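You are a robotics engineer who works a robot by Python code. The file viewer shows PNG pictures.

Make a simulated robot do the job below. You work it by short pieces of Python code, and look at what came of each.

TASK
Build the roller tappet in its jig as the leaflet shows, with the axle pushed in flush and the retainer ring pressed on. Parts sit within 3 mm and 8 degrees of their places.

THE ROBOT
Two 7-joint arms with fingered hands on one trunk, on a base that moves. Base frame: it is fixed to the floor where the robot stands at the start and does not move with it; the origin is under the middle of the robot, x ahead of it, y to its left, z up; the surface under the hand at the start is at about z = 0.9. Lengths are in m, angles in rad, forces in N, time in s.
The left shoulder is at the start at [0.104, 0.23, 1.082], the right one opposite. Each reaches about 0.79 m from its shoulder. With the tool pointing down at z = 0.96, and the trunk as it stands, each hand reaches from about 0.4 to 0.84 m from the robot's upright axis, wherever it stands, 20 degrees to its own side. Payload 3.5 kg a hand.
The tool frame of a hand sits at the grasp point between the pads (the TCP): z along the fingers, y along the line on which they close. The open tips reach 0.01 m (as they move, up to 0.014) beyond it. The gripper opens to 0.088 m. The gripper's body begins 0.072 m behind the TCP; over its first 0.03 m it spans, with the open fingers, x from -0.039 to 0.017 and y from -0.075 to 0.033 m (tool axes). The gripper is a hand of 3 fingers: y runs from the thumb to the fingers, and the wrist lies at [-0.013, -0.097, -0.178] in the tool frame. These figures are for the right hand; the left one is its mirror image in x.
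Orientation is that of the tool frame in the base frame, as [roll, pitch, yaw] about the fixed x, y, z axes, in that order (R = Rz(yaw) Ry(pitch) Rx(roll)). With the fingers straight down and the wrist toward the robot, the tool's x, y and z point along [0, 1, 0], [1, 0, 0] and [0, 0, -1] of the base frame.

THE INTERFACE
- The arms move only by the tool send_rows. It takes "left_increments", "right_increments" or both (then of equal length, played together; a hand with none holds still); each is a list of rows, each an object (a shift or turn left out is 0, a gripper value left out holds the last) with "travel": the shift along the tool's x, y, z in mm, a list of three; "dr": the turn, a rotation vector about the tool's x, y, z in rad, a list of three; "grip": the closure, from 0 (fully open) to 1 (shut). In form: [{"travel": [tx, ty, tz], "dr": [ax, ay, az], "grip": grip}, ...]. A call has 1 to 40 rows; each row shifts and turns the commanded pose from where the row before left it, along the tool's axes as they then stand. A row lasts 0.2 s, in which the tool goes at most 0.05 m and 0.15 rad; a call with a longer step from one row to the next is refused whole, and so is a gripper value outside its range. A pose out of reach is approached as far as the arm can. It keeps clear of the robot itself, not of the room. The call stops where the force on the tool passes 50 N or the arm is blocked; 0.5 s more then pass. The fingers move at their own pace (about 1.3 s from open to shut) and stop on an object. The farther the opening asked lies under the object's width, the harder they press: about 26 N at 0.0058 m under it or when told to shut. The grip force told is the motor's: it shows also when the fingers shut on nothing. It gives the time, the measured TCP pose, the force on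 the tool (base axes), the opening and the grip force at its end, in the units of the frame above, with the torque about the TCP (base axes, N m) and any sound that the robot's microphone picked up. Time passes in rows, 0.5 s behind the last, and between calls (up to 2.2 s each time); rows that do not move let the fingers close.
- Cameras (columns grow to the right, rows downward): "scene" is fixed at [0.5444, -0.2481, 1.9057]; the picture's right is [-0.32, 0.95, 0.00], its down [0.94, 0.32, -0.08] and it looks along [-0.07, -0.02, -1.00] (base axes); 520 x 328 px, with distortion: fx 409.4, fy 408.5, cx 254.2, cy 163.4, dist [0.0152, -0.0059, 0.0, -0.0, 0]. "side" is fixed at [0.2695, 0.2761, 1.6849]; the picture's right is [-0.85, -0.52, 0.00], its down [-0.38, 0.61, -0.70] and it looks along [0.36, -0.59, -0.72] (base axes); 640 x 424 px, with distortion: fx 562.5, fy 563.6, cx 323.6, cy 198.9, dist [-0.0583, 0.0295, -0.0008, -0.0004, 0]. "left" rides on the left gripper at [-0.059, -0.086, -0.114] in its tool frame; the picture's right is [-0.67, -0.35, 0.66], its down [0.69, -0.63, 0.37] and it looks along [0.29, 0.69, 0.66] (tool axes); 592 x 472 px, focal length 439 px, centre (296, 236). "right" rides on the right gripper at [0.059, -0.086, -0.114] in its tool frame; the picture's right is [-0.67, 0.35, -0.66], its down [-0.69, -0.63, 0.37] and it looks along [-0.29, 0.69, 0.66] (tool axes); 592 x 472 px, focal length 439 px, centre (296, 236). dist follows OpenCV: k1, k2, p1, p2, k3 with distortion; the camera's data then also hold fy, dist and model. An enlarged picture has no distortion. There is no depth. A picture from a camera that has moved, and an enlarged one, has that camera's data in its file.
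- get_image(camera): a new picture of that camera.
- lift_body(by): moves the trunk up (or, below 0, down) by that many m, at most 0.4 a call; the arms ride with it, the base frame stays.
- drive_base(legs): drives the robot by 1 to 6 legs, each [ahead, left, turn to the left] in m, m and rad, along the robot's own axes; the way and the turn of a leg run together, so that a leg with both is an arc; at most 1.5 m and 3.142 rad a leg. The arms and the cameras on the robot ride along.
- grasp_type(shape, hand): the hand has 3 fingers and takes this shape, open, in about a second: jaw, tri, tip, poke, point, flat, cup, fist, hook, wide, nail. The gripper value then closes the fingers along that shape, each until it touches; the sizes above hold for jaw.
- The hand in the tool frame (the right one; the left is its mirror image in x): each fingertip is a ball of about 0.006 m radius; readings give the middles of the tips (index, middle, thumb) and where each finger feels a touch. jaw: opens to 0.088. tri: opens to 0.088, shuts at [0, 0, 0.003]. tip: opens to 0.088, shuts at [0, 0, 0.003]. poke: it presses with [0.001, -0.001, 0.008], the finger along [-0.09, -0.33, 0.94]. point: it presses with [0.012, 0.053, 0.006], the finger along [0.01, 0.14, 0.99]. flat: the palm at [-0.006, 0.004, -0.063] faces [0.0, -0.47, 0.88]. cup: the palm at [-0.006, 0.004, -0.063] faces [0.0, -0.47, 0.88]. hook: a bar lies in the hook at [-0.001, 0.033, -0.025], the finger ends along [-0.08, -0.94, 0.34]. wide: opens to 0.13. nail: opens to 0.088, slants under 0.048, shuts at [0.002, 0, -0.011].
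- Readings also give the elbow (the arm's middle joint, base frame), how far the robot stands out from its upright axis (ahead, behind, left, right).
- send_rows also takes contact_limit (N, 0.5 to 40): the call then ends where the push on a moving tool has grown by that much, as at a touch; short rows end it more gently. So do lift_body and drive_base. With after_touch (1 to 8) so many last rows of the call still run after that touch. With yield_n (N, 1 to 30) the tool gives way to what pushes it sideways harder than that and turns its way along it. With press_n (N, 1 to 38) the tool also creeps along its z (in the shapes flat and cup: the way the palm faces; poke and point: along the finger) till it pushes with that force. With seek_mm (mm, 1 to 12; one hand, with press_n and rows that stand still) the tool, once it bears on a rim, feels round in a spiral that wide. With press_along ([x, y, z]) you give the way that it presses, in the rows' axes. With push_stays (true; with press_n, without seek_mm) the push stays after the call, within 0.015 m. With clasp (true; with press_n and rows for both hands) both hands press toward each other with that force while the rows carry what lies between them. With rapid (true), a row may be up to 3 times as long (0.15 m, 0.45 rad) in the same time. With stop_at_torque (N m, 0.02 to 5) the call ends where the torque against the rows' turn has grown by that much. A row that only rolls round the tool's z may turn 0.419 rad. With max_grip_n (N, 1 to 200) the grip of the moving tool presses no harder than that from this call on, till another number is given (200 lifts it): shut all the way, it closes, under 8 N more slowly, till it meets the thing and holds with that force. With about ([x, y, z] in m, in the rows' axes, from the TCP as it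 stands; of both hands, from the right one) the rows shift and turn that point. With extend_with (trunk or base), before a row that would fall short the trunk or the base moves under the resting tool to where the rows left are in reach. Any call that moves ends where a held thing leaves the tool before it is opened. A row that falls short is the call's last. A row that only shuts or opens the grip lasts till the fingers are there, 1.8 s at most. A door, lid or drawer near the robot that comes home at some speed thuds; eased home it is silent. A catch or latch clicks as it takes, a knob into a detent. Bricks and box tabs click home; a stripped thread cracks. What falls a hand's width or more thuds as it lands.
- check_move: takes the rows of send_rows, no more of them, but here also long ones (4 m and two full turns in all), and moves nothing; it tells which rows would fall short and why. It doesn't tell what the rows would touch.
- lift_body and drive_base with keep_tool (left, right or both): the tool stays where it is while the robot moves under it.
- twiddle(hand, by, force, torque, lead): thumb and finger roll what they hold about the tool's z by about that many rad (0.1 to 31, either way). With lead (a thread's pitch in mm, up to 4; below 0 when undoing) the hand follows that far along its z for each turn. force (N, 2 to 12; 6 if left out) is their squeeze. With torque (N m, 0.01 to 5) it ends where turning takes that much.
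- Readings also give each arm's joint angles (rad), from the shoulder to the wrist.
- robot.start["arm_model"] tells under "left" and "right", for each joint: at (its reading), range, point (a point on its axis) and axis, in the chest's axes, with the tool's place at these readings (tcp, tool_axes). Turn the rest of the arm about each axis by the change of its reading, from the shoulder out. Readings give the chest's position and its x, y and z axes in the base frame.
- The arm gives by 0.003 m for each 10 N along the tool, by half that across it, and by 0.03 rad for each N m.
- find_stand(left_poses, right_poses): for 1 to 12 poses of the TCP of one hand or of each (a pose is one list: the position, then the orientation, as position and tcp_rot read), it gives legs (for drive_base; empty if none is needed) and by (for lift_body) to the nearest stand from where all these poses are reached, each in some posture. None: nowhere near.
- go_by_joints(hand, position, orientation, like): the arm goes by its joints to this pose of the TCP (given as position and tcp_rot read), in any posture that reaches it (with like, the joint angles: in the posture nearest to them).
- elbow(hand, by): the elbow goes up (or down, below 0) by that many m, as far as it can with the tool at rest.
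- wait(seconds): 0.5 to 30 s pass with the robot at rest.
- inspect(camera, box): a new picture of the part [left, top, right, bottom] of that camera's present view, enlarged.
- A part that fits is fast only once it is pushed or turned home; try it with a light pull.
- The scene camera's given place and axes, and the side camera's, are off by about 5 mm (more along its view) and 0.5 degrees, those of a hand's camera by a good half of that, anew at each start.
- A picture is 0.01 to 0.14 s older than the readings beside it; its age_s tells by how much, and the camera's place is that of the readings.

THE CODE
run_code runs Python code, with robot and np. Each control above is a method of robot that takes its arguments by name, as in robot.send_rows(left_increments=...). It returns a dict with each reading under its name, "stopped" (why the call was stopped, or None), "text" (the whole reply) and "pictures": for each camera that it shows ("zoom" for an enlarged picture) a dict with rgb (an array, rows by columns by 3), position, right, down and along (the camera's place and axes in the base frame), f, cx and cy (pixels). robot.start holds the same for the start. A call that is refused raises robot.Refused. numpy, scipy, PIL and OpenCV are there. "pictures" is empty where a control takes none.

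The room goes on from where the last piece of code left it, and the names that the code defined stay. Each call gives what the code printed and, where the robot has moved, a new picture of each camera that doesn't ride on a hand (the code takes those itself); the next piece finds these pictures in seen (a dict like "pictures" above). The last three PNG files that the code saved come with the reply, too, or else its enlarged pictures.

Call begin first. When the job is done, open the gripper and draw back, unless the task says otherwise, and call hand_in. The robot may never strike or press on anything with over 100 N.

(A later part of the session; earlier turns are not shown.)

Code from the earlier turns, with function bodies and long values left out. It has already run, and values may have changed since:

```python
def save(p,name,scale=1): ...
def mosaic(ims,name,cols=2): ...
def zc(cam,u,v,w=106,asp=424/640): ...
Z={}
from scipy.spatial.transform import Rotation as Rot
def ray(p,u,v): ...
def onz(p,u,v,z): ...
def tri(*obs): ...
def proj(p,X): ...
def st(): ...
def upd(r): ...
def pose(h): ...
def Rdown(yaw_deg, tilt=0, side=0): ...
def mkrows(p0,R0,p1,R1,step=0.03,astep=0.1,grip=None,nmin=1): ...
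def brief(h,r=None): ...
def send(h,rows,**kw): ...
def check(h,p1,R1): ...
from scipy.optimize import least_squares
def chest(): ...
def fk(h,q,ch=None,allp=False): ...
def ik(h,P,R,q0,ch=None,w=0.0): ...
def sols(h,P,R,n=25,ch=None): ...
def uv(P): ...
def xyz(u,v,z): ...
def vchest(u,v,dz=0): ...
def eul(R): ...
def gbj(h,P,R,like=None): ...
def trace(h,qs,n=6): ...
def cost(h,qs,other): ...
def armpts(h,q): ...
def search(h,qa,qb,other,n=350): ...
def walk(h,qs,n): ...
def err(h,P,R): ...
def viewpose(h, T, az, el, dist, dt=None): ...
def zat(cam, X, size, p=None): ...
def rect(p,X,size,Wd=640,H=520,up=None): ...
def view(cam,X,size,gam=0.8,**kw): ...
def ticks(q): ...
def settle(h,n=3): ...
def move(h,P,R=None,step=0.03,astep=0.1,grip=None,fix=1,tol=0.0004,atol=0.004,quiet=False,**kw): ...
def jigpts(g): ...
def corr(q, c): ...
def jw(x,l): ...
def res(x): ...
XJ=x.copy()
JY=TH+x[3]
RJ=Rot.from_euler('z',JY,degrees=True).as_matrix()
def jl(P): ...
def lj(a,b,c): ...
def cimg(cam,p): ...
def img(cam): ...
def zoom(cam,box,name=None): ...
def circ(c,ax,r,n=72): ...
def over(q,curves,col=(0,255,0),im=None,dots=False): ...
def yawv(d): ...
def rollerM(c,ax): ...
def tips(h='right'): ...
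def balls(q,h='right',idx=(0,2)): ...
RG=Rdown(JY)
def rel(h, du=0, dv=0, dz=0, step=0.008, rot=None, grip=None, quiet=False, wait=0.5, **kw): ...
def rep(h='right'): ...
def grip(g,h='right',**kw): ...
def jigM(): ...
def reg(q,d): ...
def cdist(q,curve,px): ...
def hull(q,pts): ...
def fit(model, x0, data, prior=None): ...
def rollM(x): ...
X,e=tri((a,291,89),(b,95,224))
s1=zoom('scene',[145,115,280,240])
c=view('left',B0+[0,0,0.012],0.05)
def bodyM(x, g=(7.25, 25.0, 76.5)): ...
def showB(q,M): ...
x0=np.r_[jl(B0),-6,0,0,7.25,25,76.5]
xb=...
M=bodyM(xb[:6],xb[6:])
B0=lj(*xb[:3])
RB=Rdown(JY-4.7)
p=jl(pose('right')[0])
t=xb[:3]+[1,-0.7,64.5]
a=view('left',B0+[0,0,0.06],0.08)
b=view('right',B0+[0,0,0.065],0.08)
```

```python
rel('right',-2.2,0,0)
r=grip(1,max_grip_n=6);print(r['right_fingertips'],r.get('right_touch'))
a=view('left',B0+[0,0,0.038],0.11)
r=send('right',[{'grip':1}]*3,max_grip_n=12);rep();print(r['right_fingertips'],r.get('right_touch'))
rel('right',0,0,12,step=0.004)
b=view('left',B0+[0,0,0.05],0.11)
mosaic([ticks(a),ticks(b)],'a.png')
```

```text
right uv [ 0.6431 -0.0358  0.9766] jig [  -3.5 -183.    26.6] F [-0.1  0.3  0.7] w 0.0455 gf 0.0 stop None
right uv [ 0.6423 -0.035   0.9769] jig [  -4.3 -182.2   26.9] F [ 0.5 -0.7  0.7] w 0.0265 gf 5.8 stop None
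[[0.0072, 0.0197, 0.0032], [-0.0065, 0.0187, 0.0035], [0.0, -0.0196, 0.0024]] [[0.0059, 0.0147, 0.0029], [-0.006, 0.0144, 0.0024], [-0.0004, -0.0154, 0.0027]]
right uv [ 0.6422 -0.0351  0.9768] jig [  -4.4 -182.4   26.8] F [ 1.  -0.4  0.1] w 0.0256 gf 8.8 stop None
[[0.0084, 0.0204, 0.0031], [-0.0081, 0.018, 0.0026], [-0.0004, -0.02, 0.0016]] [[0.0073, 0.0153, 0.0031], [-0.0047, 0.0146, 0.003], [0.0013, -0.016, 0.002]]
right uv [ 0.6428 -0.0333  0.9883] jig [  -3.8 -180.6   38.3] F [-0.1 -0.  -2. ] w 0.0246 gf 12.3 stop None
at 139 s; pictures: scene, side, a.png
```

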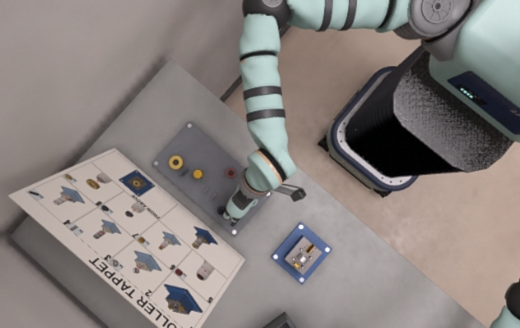

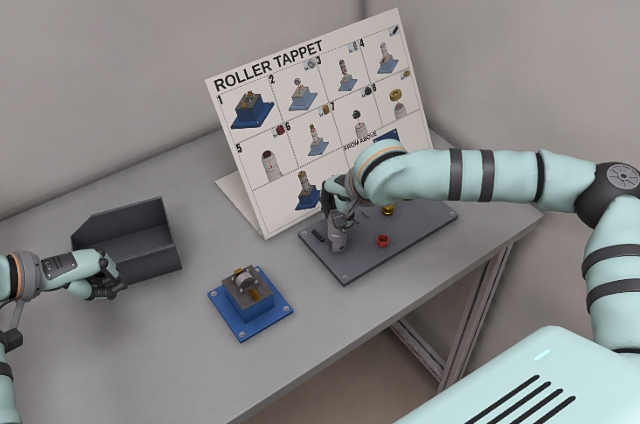

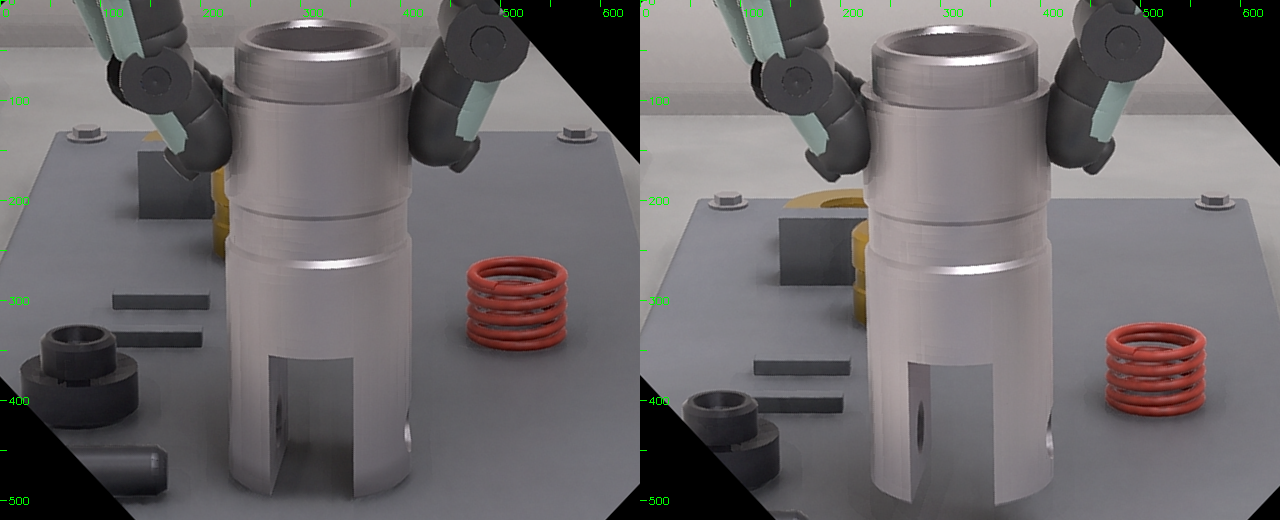

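```python
rel('right',0,0,70,step=0.02)
move('right',lj(-0.5,-1,108),Rdown(JY+1),step=0.025,fix=0)
p=jl(pose('right')[0]);rel('right',-0.5-p[0],-0.7-p[1],91-p[2],step=0.006,contact_limit=3)
a=view('left',lj(0,0,25),0.075);b=view('right',lj(0,0,25),0.085);c=view('left',lj(0,0,75),0.075);d=view('side',lj(0,0,50),0.14)
mosaic([ticks(i) for i in(a,b,c,d)],'a.png')
```

```text
right uv [ 0.6426 -0.0343  1.06  ] jig [  -4.  -181.5  110. ] F [ 0.4  0.4 -1.5] w 0.0246 gf 12.3 stop None
right at [0.6475 0.1471 1.0581] err mm [ 0.1 -0.8 -0.1] deg [ 0.21 -0.06 -0.36] F [-0.2, 0.1, -1.7] w 0.0239 gf 12.1 stop None
right uv [0.6484 0.1459 1.0406] jig [ 0.4 -1.3 90.6] F [-0.3 -0.2 -3.4] w 0.0239 gf 12.4 stop None
at 146 s; pictures: scene, side, a.png
```

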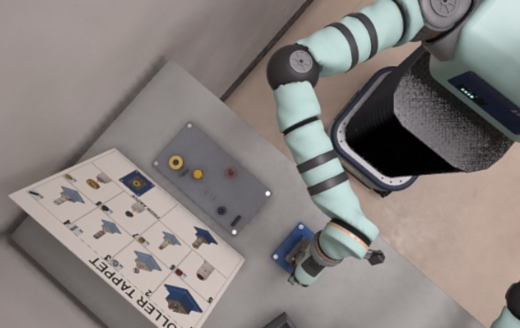

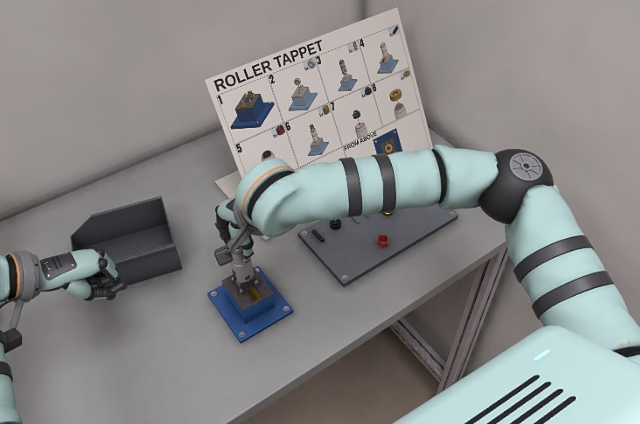

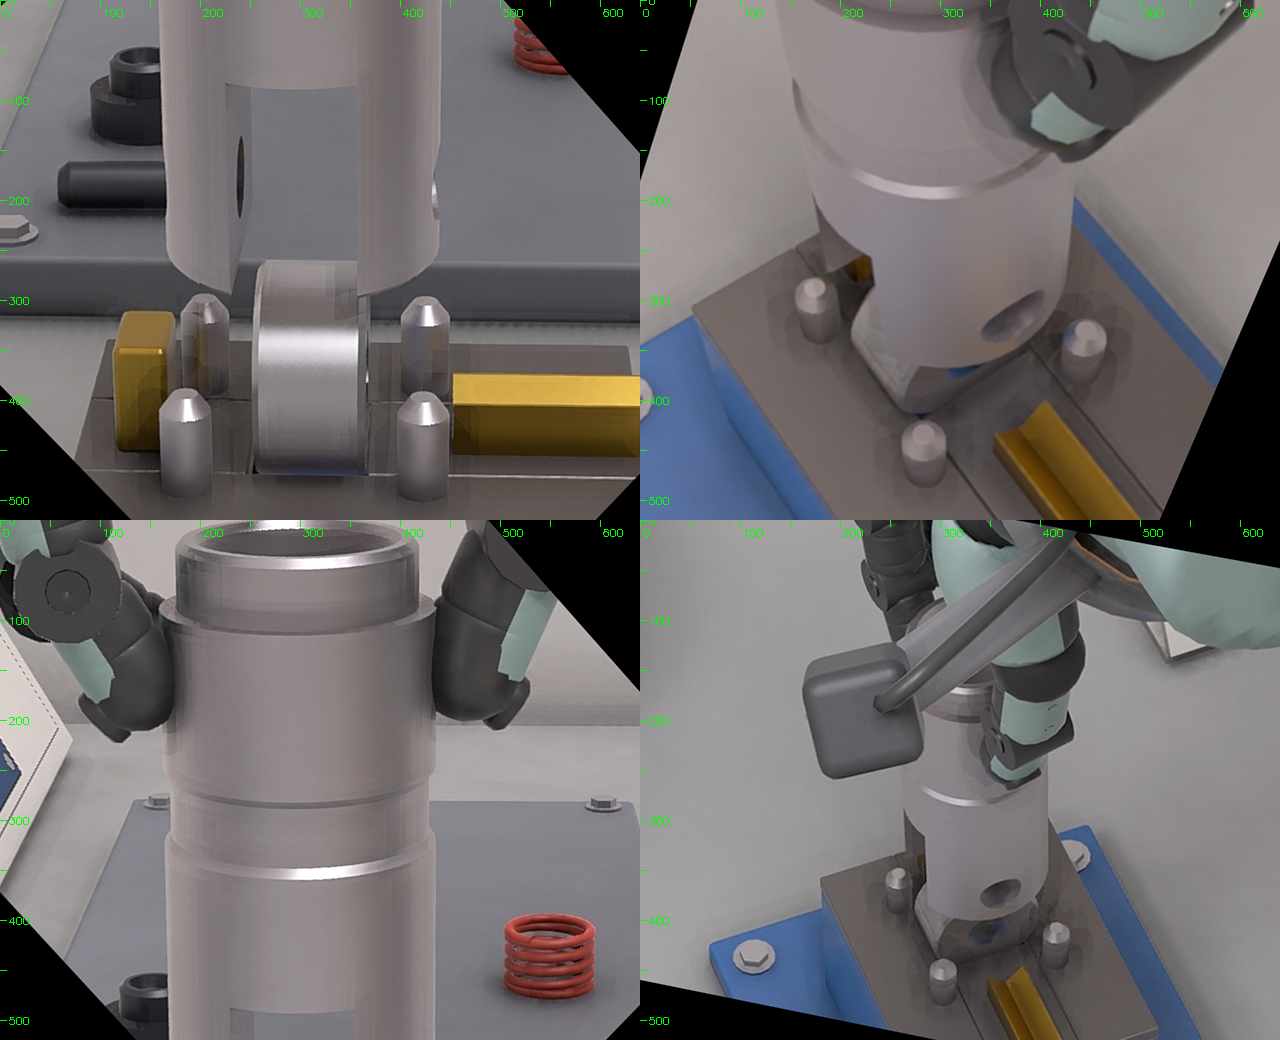

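```python
def reg(q,d,also=(),sp=0.8,sa=0.2):
    pts=jigpts(XJ[4:14])
    def mk(x,q):
        n=dict(q);dR=Rot.from_rotvec(np.radians(x[3:])).as_matrix();n['position']=q['position']+x[:3]/1000
        for k in('right','down','along'): n[k]=dR@q[k]
        return n
    def f(x):
        n=mk(x,q);return np.r_[np.concatenate([(proj(n,lj(*pts[k]))[0]-px)/1.2 for k,px in d.items()]),x[:3]/sp,x[3:]/sa]
    s=least_squares(f,np.zeros(6))
    return [mk(s.x,i) for i in (q,)+tuple(also)] if also else mk(s.x,q)
a2,c2=reg(a,{'fl':(185,392),'fr':(205,297),'nr':(425,299),'nl':(423,396)},also=(c,))
b2=reg(b,{'fl':(174,287),'nr':(445,329),'nl':(284,431)})
d2=reg(d,{'fl':(259,354),'nr':(416,408),'nl':(303,445)},sp=6,sa=0.5)
G=(7.25,25.2,76.3)
xb=fit(lambda x:bodyM(x,G),[0,0,26,0,0,0],[(a2,'sil*',[(160,20),(440,20),(166,235),(439,235)]),(a2,'tfl',[(225,84)]),(a2,'tnl',[(358,86)]),(a2,'bfl',[(231,294)]),(a2,'bnl',[(358,297)]),(a2,'efr',[(251,110),(251,180)]),
 (c2,'sil*',[(161,100),(436,100),(166,400),(436,400)]),
 (b2,'sil*',[(153,105),(433,200),(427,280),(178,240)]),(b2,'tnl',[(233,259)]),(b2,'hc',[(373,316)]),
 (d2,'sil*',[(264,300),(408,290),(407,350)]),(d2,'hc',[(361,372)]),(d2,'tnl',[(285,315)])],prior=[5,5,5,5,3,3])
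M=bodyM(xb,G);mosaic([showB(i,M) for i in(a2,b2,c2,d2)],'a.png')
```

```text
fit [ 0.75 -0.12 25.18 -1.51 -1.    0.4 ] res [ 1.1  2.3  0.1  0.9  0.3  0.2  0.2  0.2 -1.   0.4  0.6  0.1  0.6 -0.7  1.8  1.6 -0.3  0.2 -0.8 -0.3 -3.  -1.6 -1.9 -3.1  2.5 -0.4  1.7 -0.2  0.1  0.4  1.5
 -0.5  2.5  0.1 -0.  -0.2 -0.3 -0.3  0.1]
at 146 s; pictures: a.png
```

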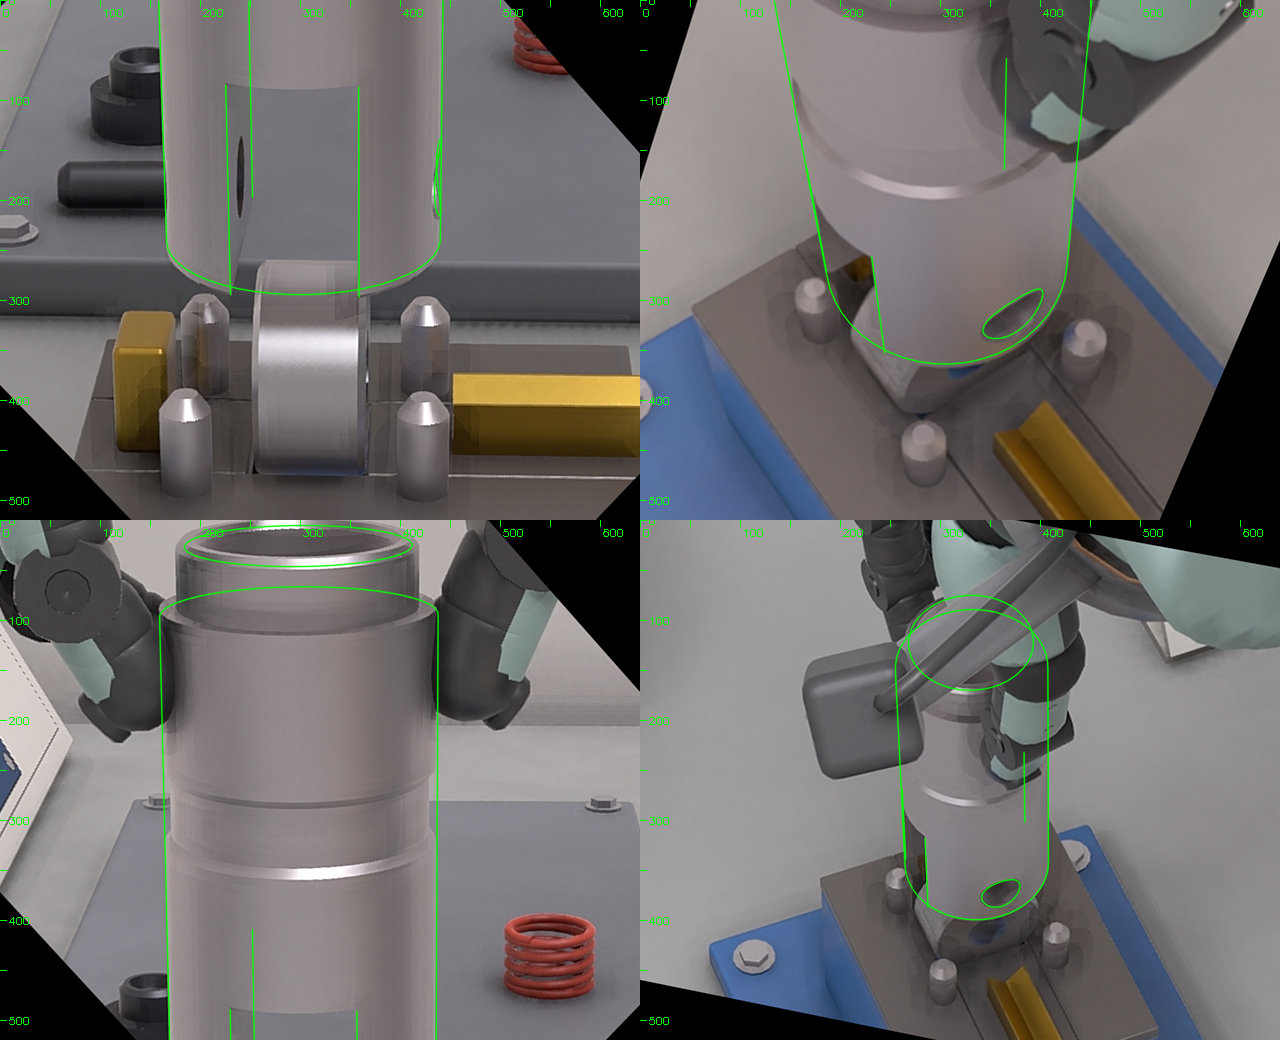

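```python
rel('right',-1.3,-0.8,0,rot=[0.8,-0.4,1.5])
a=view('left',lj(0,0,25),0.075)
rel('right',0,0,-10.5,step=0.0015,contact_limit=2.5)
b=view('left',lj(0,0,20),0.075);c=view('right',lj(0,0,15),0.075);d=view('side',lj(0,0,20),0.13)
mosaic([ticks(i) for i in(a,b,c,d)],'a.png')
```

```text
right uv [0.6467 0.1437 1.0397] jig [-1.3 -3.5 89.7] F [-0.6  0.4 -2.6] w 0.024 gf 12.0 stop None
right uv [0.6471 0.146  1.0288] jig [-0.9 -1.2 78.8] F [ 0.6 -0.1 -3.1] w 0.0232 gf 11.7 stop None
at 149 s; pictures: scene, side, a.png
```

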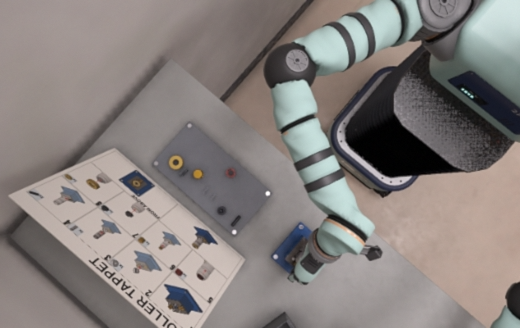

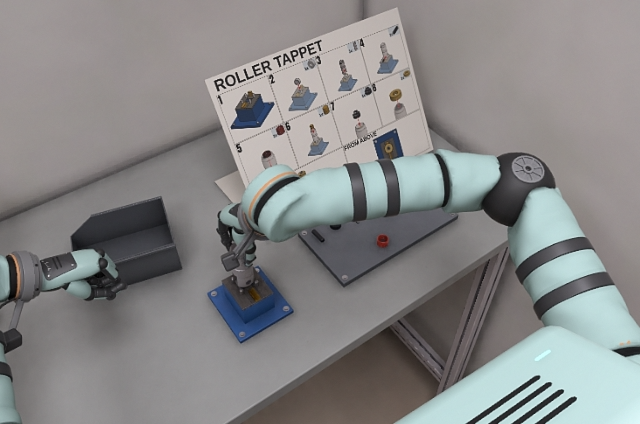

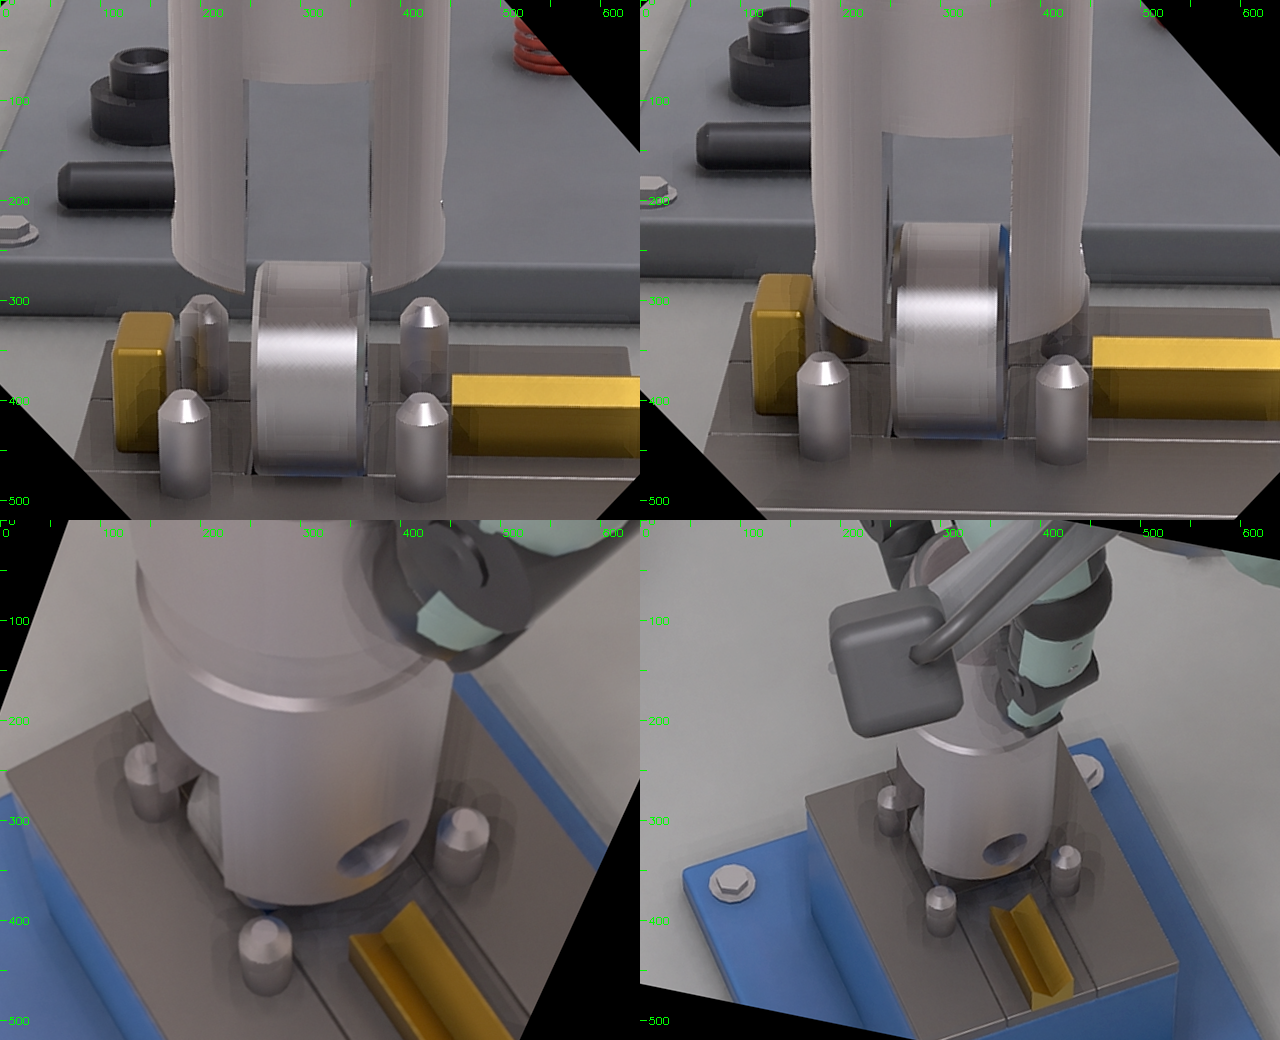

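```python
b2=reg(b,{'fl':(183,355),'nl':(423,359)})
c2=reg(c,{'nr':(465,299),'nl':(266,409),'Vfl':(351,415),'Vfr':(413,383)})
d2=reg(d,{'nr':(427,331),'nl':(301,372),'Tfl':(166,280)},sp=6,sa=0.5)
xb=fit(lambda x:bodyM(x,G),[0,0,15,0,0,0],[(b2,'sil*',[(170,20),(452,20),(173,200),(449,200)]),(b2,'tfl',[(242,131)]),(b2,'tnl',[(373,134)]),(b2,'bfl',[(244,341)]),(b2,'bnl',[(370,345)]),(b2,'efr',[(252,160),(252,200)]),
 (c2,'sil*',[(138,70),(451,170),(437,270),(155,185),(300,385)]),(c2,'tnl',[(220,252)]),(c2,'hc',[(373,326)]),
 (d2,'sil*',[(257,230),(416,230),(412,310)]),(d2,'hc',[(365,329)]),(d2,'tnl',[(281,271)])],prior=[5,5,5,5,1,1])
```

```text
fit [-0.27  1.23 14.87  0.8   1.29 -0.1 ] res [ 1.5  0.4  1.3 -0.7 -1.6  0.4 -0.  -1.1 -2.   0.9  0.6 -1.4 -1.2 -1.4 -0.3  1.2 -1.3  3.7 -2.9 -0.6  3.1  4.5  3.9  1.1  0.5 -1.4  1.   0.2  3.3 -2.3 -0.1
  0.2 -0.   0.2  1.3 -0.1]
at 149 s; pictures: none, as the robot has not moved
```

```python
rel('right',0.1,-0.1,0,rot=[-0.9,0,-0.4])
rel('right',0,0,-6,step=0.001,contact_limit=3)
b=view('left',lj(0,0,20),0.075);c=view('right',lj(0,0,15),0.075)
mosaic([ticks(i) for i in(b,c)],'a.png')
```

```text
right uv [0.6458 0.1453 1.0288] jig [-2.2 -2.  78.8] F [ 0.1 -0.1 -2. ] w 0.0232 gf 11.8 stop None
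right uv [0.6471 0.1447 1.0228] jig [-0.9 -2.5 72.8] F [-0.2  0.2 -2.4] w 0.0226 gf 12.3 stop None
at 152 s; pictures: scene, side, a.png
```

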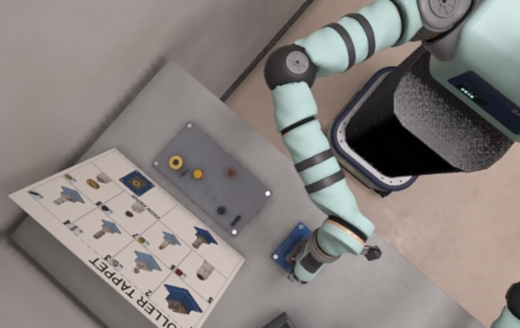

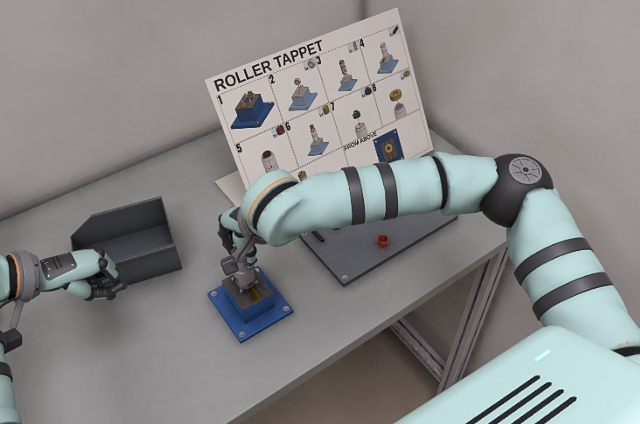

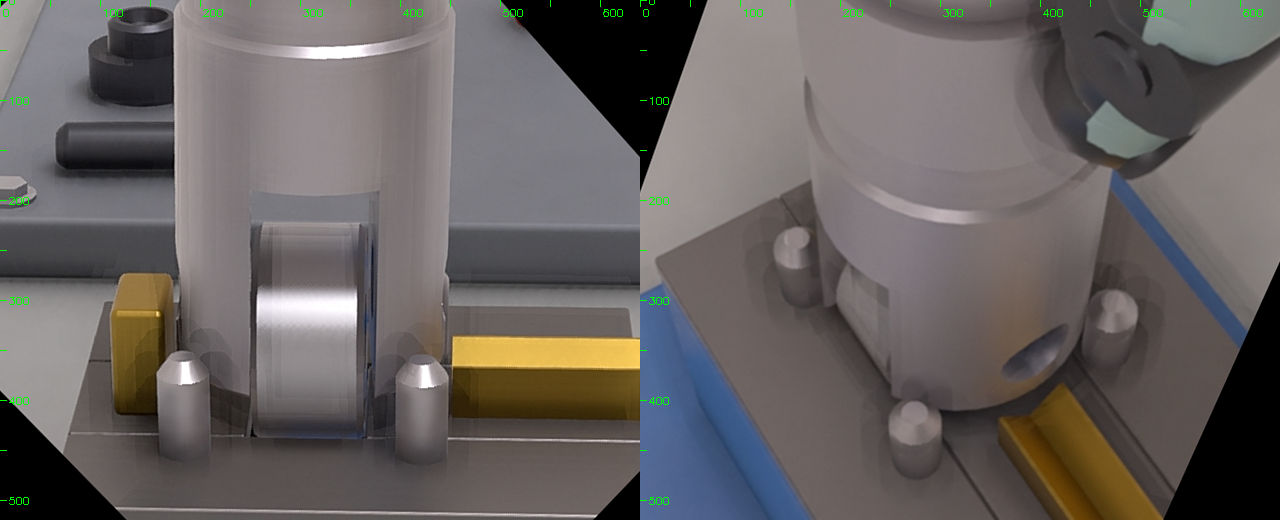

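```python
def rotj(h='right',Rref=None):
    Rref=RG if Rref is None else Rref
    return np.degrees(RJ.T@Rot.from_matrix(pose(h)[1]@Rref.T).as_rotvec()).round(2)
print(rotj(),st()['right_fingertips'],st().get('right_touch'))
rel('right',0.4,0,0,rot=[0,0,-2.7]);print(rotj())
a=view('left',lj(0,0,20),0.075)
rel('right',0,0,-10,step=0.001,contact_limit=3.5);print(rotj())
b=view('left',lj(0,0,20),0.075);c=view('right',lj(0,0,15),0.075);d=view('left',lj(0,0,40),0.12)
mosaic([ticks(i) for i in(a,b,c,d)],'a.png')
```

```text
[ 0.12 -0.43  1.84] [[0.0069, 0.0174, 0.0035], [-0.0068, 0.0163, 0.0033], [-0.0009, -0.0201, 0.0025]] [[0.007, 0.0145, 0.0032], [-0.0052, 0.0143, 0.0029], [-0.0002, -0.016, 0.0025]]
right uv [0.6471 0.1447 1.0233] jig [-0.9 -2.6 73.3] F [-0.4  0.3 -1.7] w 0.023 gf 12.0 stop None
[ 0.06 -0.32 -0.74]
right uv [0.6484 0.1437 1.015 ] jig [ 0.3 -3.5 65. ] F [-0.2 -0.9 -0.3] w 0.0228 gf 12.2 stop stopped in row 11 (right hand): the force on the tool changed by as much as was asked; the commanded pose now lies on the row's line, as far along as the tool got
[ 0.11 -0.21 -0.62]
at 156 s; pictures: scene, side, a.png
```

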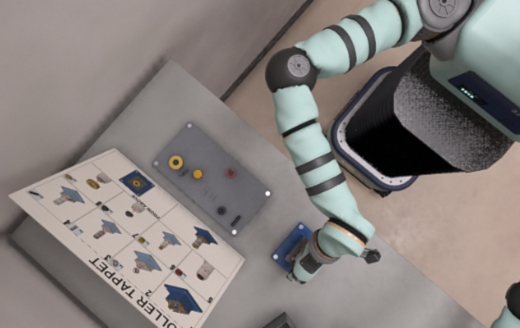

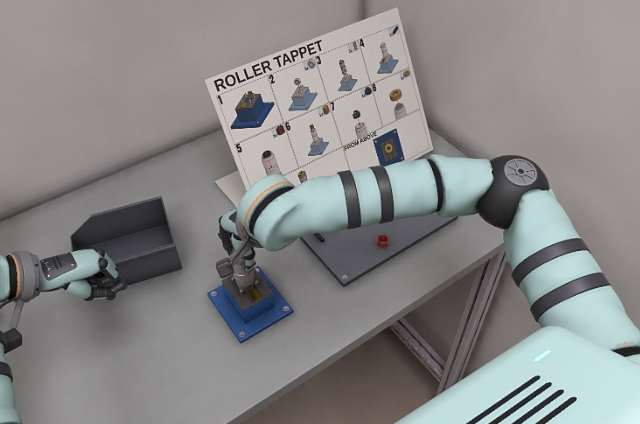

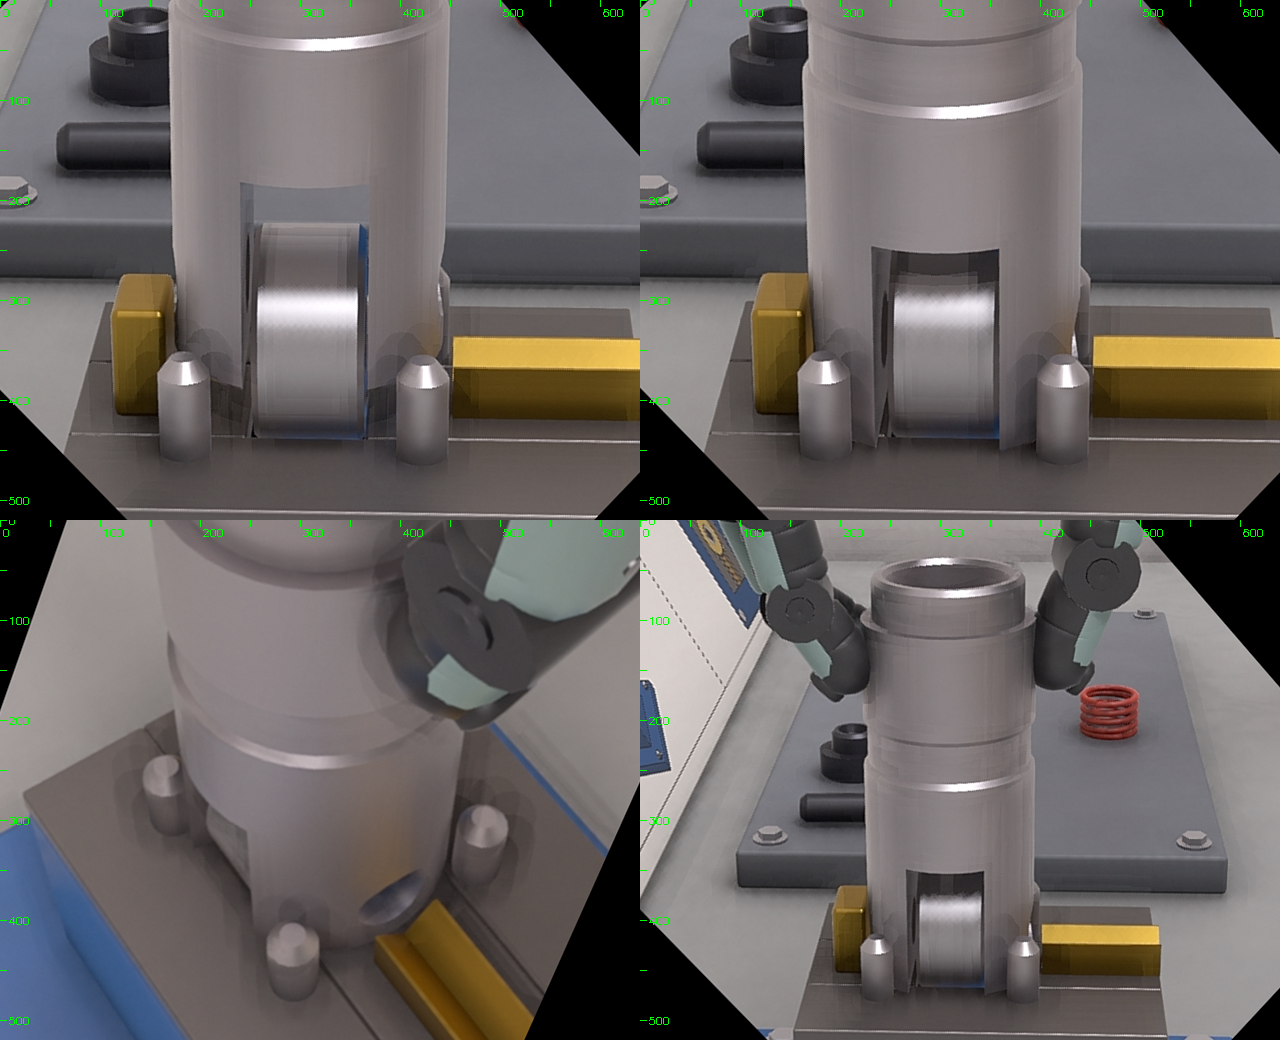

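```python
rel('right',-0.4,0,0,rot=[0,0,1.2]);print(rotj())
a=view('left',lj(0,0,20),0.075)
r=grip(0.5)
rel('right',0,0,35,step=0.006,contact_limit=3)
b=view('left',lj(0,0,20),0.075);c=view('right',lj(0,0,15),0.075);d=view('left',lj(0,0,40),0.12)
mosaic([ticks(i) for i in(a,b,c,d)],'a.png')
```

```text
right uv [0.6479 0.1438 1.015 ] jig [-0.1 -3.4 65. ] F [-0.2 -0.2 -1.3] w 0.0228 gf 12.2 stop None
[-0.06 -0.21  0.41]
right uv [0.6478 0.1437 1.0154] jig [-0.2 -3.5 65.4] F [ 0.6  0.9 -0.2] w 0.0421 gf 0.1 stop None
right uv [0.646  0.1446 1.0501] jig [ -2.1  -2.6 100.1] F [-0.2 -0.2  0.4] w 0.0423 gf 0.1 stop None
at 161 s; pictures: scene, side, a.png
```

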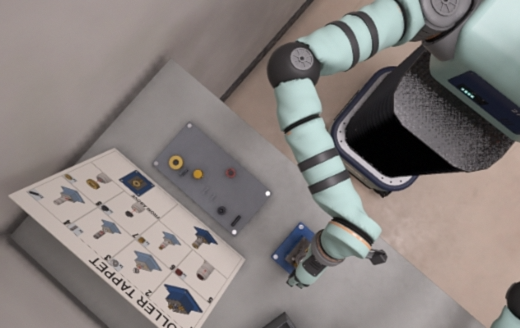

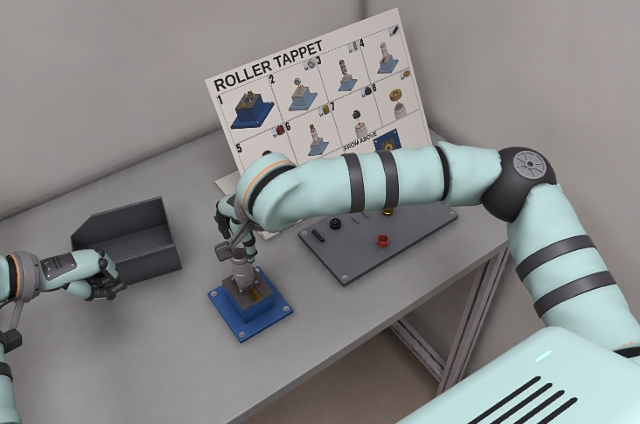

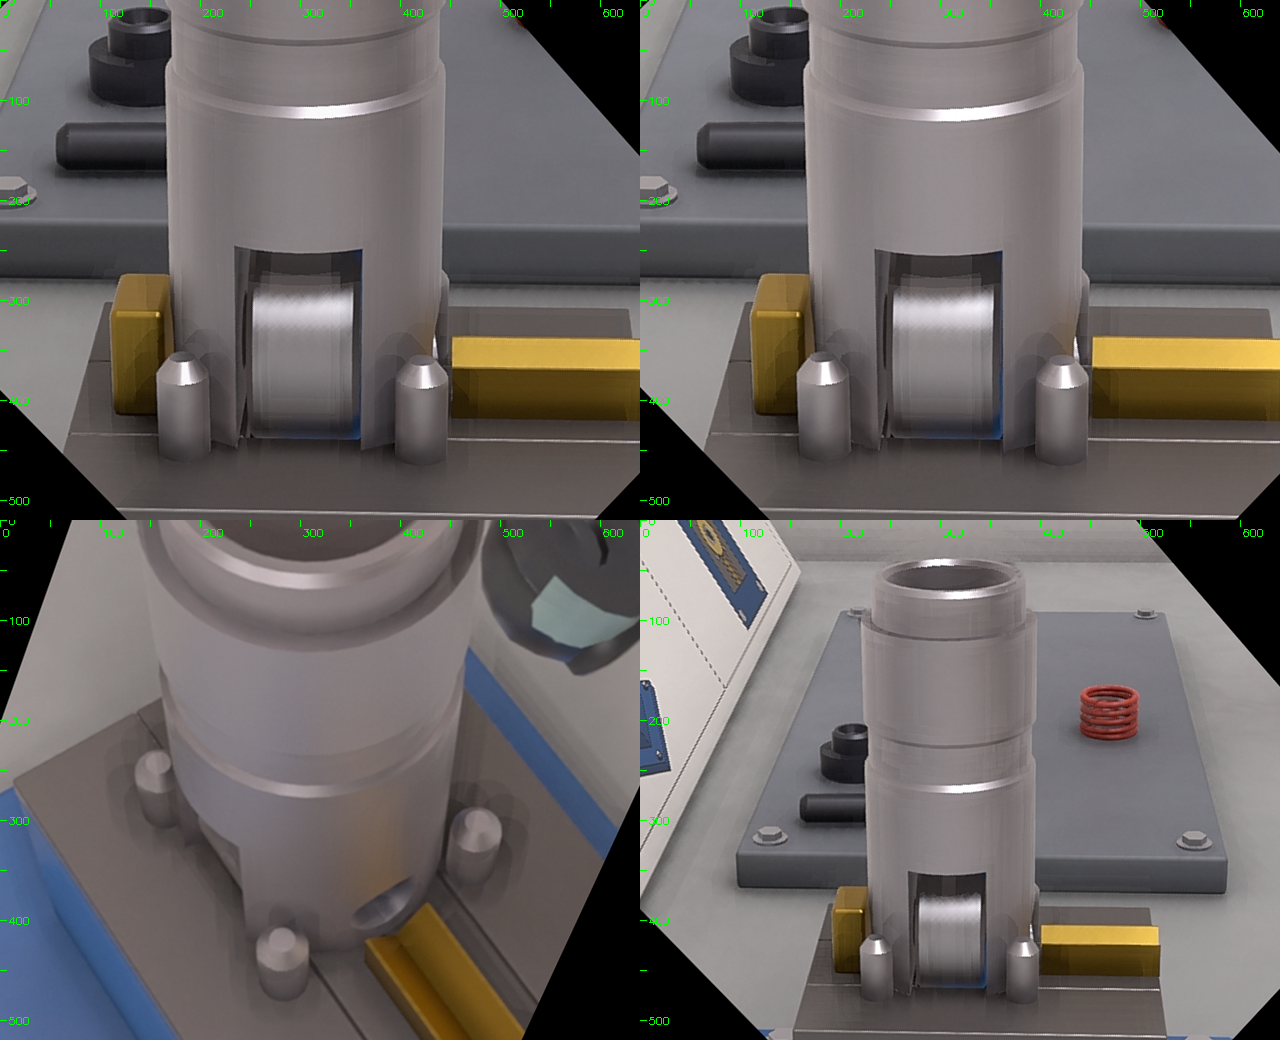

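```python
rel('right',0,0,40,step=0.02)
r=upd(robot.grasp_type(shape='tip',hand='right'))
RA=Rdown(JY+90,0,-22)
A0=xyz(0.686,-0.021,0.916)
print(check('right',A0+[0,0,0.12],RA))
move('right',xyz(0.66,0.0,1.08),Rdown(JY+45,0,-10),fix=0,grip=0.7)
move('right',A0+[0,0,0.035],RA,fix=0,step=0.02)
print(st()['right_joint angles'],uv(st()['right_elbow']))
print(check('right',A0,RA))
a=view('left',A0,0.07);b=view('right',A0,0.06);c=view('side',A0,0.12);d=img('right')
mosaic([ticks(i) for i in(a,b,c,d)],'a.png')
```

```text
right uv [0.6473 0.1463 1.0898] jig [ -0.7  -0.9 139.8] F [-0.5  0.2 -0.1] w 0.0423 gf 0.0 stop None
every row is in reach
right fingertips at the last pose, as now bent (base frame): [[0.645, -0.232, 1.034], [0.618, -0.279, 1.073], [0.608, -0.324, 1.035]]
right at [ 0.6595 -0.0021  1.0798] err mm [0.5 2.1 0.2] deg [ 0.39  0.31 -0.24] F [0.7, -0.2, 0.4] w 0.029 gf 0.0 stop None
right at [ 0.6851 -0.0212  0.9515] err mm [ 0.9  0.2 -0.5] deg [ 0.06 -0.23  0.07] F [0.6, -0.4, 0.3] w 0.029 gf 0.1 stop None
[1.269, 1.023, -0.824, 1.211, 2.244, -1.363, -0.979] [ 0.3548 -0.2011  1.0917]
every row is in reach
right fingertips at the last pose, as now bent (base frame): [[0.636, -0.259, 0.913], [0.62, -0.276, 0.955], [0.621, -0.295, 0.914]]
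at 170 s; pictures: scene, side, a.png
```

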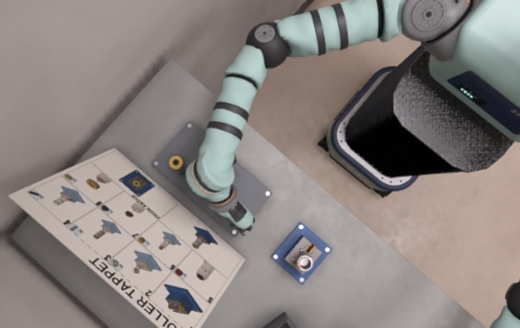

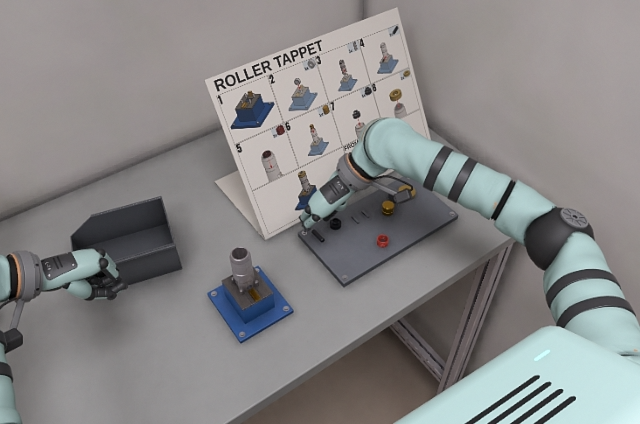

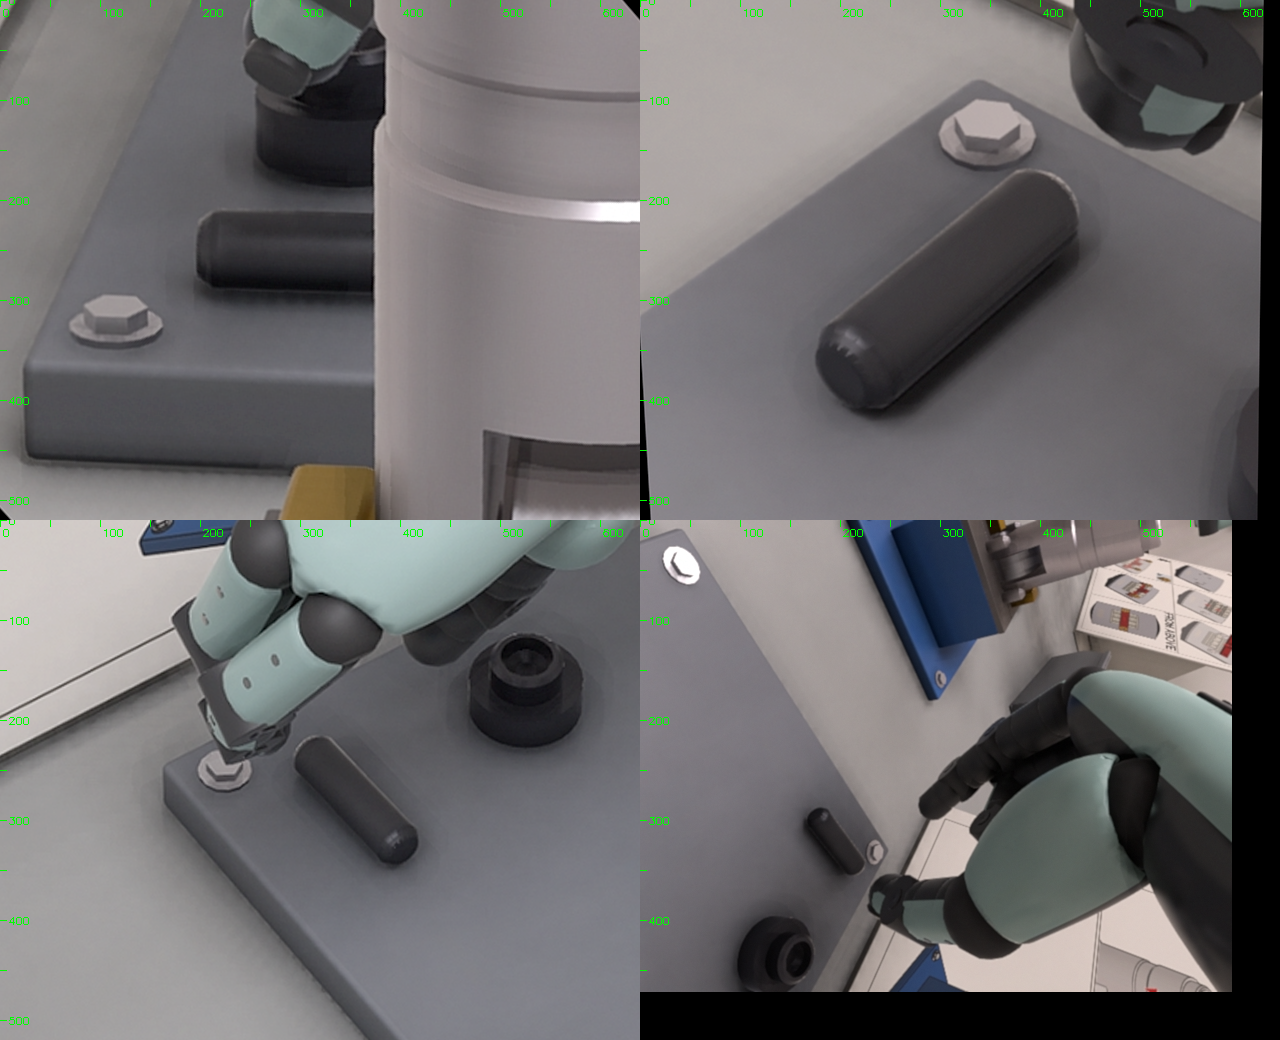

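```python
def axM(x,L=31.5):
    c=lj(*x[:3]);a_=RJ@Rot.from_euler('zy',x[3:5],degrees=True).apply([1,0,0]);h=L/2000
    cs=[circ(c+a_*s*(h-0.0017),a_,0.004,32) for s in(-1,1)]+[circ(c+a_*s*h,a_,0.0028,32) for s in(-1,1)]
    return {'sil*':np.vstack(cs),'near':[c-a_*h],'far':[c+a_*h],'nc':cs[2]}
xa=fit(lambda x:axM(x[:5],x[5]),np.r_[jl(A0),0,0,31.5],[(b,'near',[(203,374)]),(b,'sil*',[(200,315),(350,188),(262,396),(425,253),(420,180),(388,170)]),(a,'sil*',[(197,250),(260,211),(360,213),(260,289),(360,291)])],prior=[5,5,0.3,5,0.1,1])
M=axM(xa[:5],xa[5]);A0=lj(*xa[:3]);print(uv(A0))
grip(0.77)
RA=Rdown(JY+90+xa[3],0,-22)
move('right',A0+RJ@np.array([-0.002,0,0.018]),RA,fix=0,step=0.008)
print(st()['right_fingertips'])
a2=view('left',A0,0.07);b2=view('right',A0+[0,0,0.005],0.06)
mosaic([over(a,[hull(a,M['sil*'])]),over(b,[hull(b,M['sil*'])]),over(a2,[hull(a2,M['sil*'])]+balls(a2),dots=True),over(b2,[hull(b2,M['sil*'])]+balls(b2),dots=True)],'a.png')
```

```text
fit [  36.73 -169.75  -33.73    1.4     0.08   31.14] res [ 1.5  1.9 -4.4 -8.  -7.2 -6.5  4.9  0.4 -4.2 -2.7 -3.8 -2.4 -1.2 -0.5 -0.4  0.8  0.3  0.8 -0.4]
[ 0.6834 -0.0228  0.9162]
right uv [ 0.6862 -0.0218  0.953 ] jig [  39.5 -168.7    3. ] F [ 1.1 -0.3  0. ] w 0.0202 gf 0.0 stop None
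right at [ 0.6809 -0.0231  0.9339] err mm [0.5 0.3 0.3] deg [-0.29 -0.17  0.21] F [0.4, -0.4, -0.9] w 0.0203 gf 0.1 stop None
[[-0.0003, 0.0161, 0.0031], [-0.0075, -0.0031, -0.0388], [0.0003, -0.0169, 0.0019]]
at 173 s; pictures: scene, side, a.png
```

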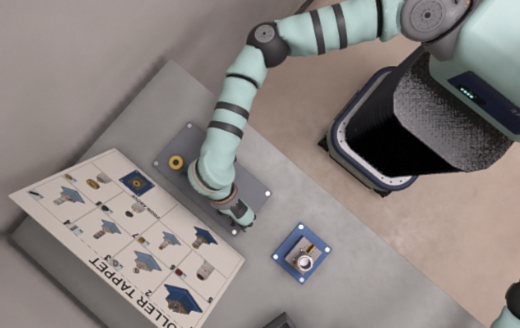

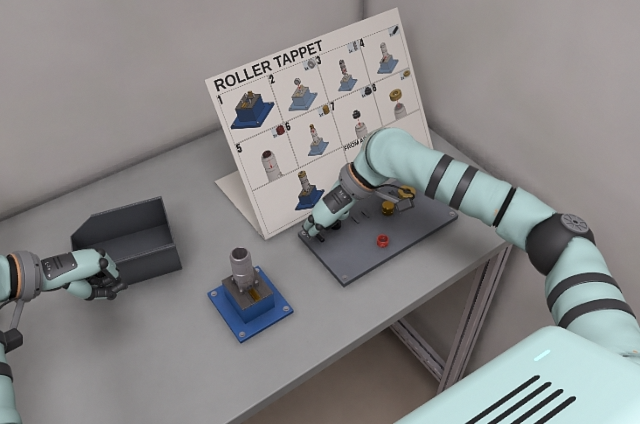

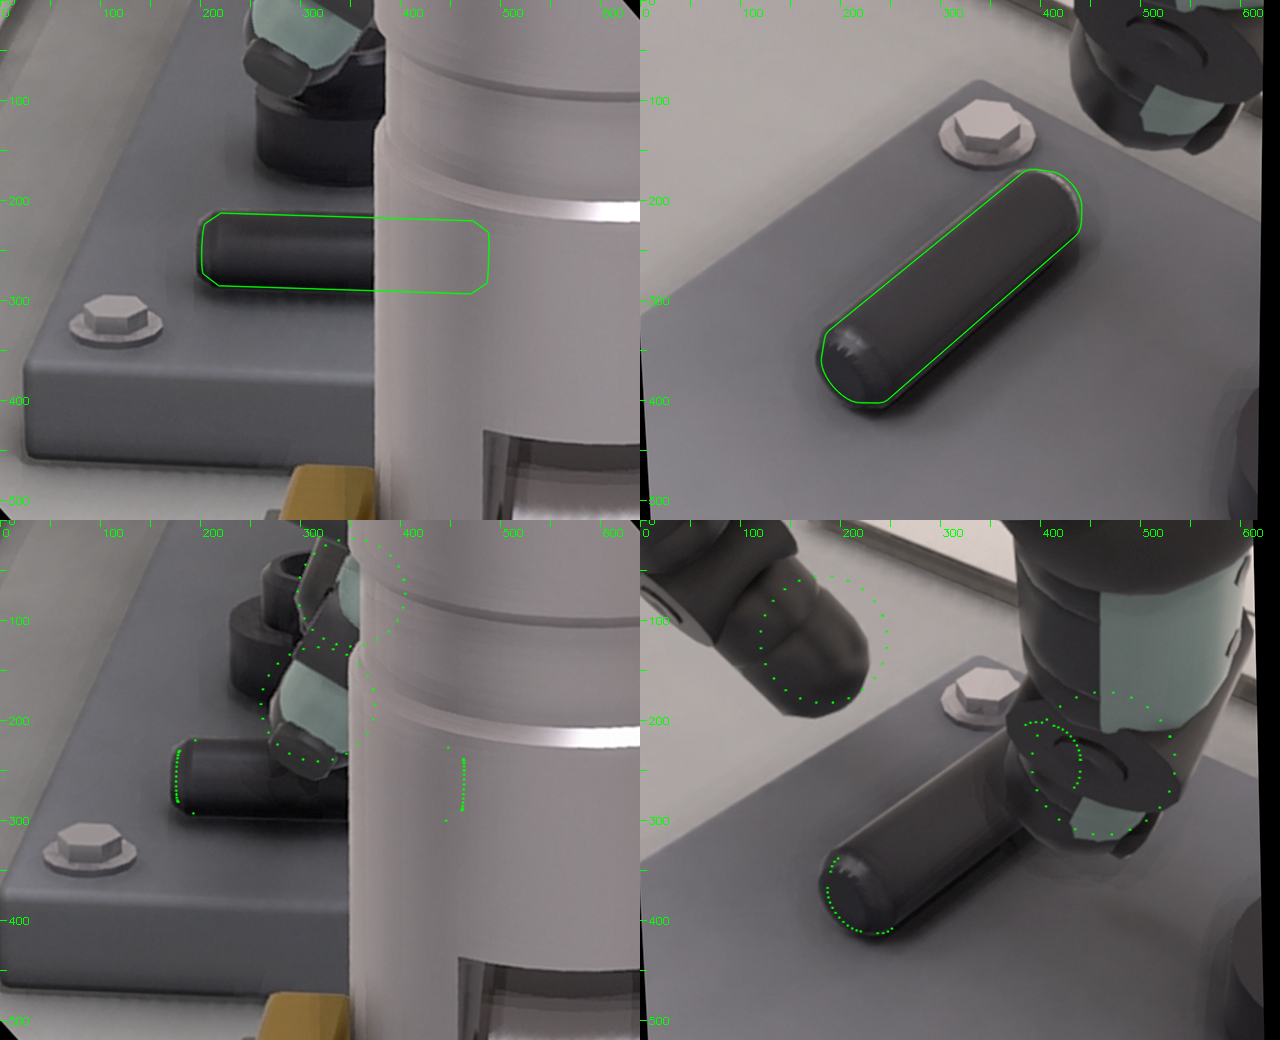

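```python
rel('right',0,0,-8,step=0.003,contact_limit=2)
rel('right',0,0,-7,step=0.0008,contact_limit=1.5)
print(st()['right_fingertips'],st().get('right_touch'))
a2=view('left',A0,0.07);b2=view('right',A0+[0,0,0.003],0.06)
mosaic([over(a2,balls(a2),dots=True),over(b2,balls(b2),dots=True)],'a.png')
```

```text
right uv [ 0.6793 -0.0222  0.925 ] jig [  32.6 -169.1  -25. ] F [ 0.2 -0.3 -0.2] w 0.0203 gf 0.0 stop None
right uv [ 0.6801 -0.022   0.923 ] jig [  33.4 -169.   -27. ] F [ 1.  -0.4  1.2] w 0.0212 gf 0.1 stop stopped in row 5 (right hand): the force on the tool changed by as much as was asked; the commanded pose now lies on the row's line, as far along as the tool got
[[-0.0002, 0.0149, 0.0025], [-0.0075, -0.0031, -0.0388], [0.0003, -0.0169, 0.0019]] [[0.0015, 0.0163, 0.0097], None, None]
at 176 s; pictures: scene, side, a.png
```

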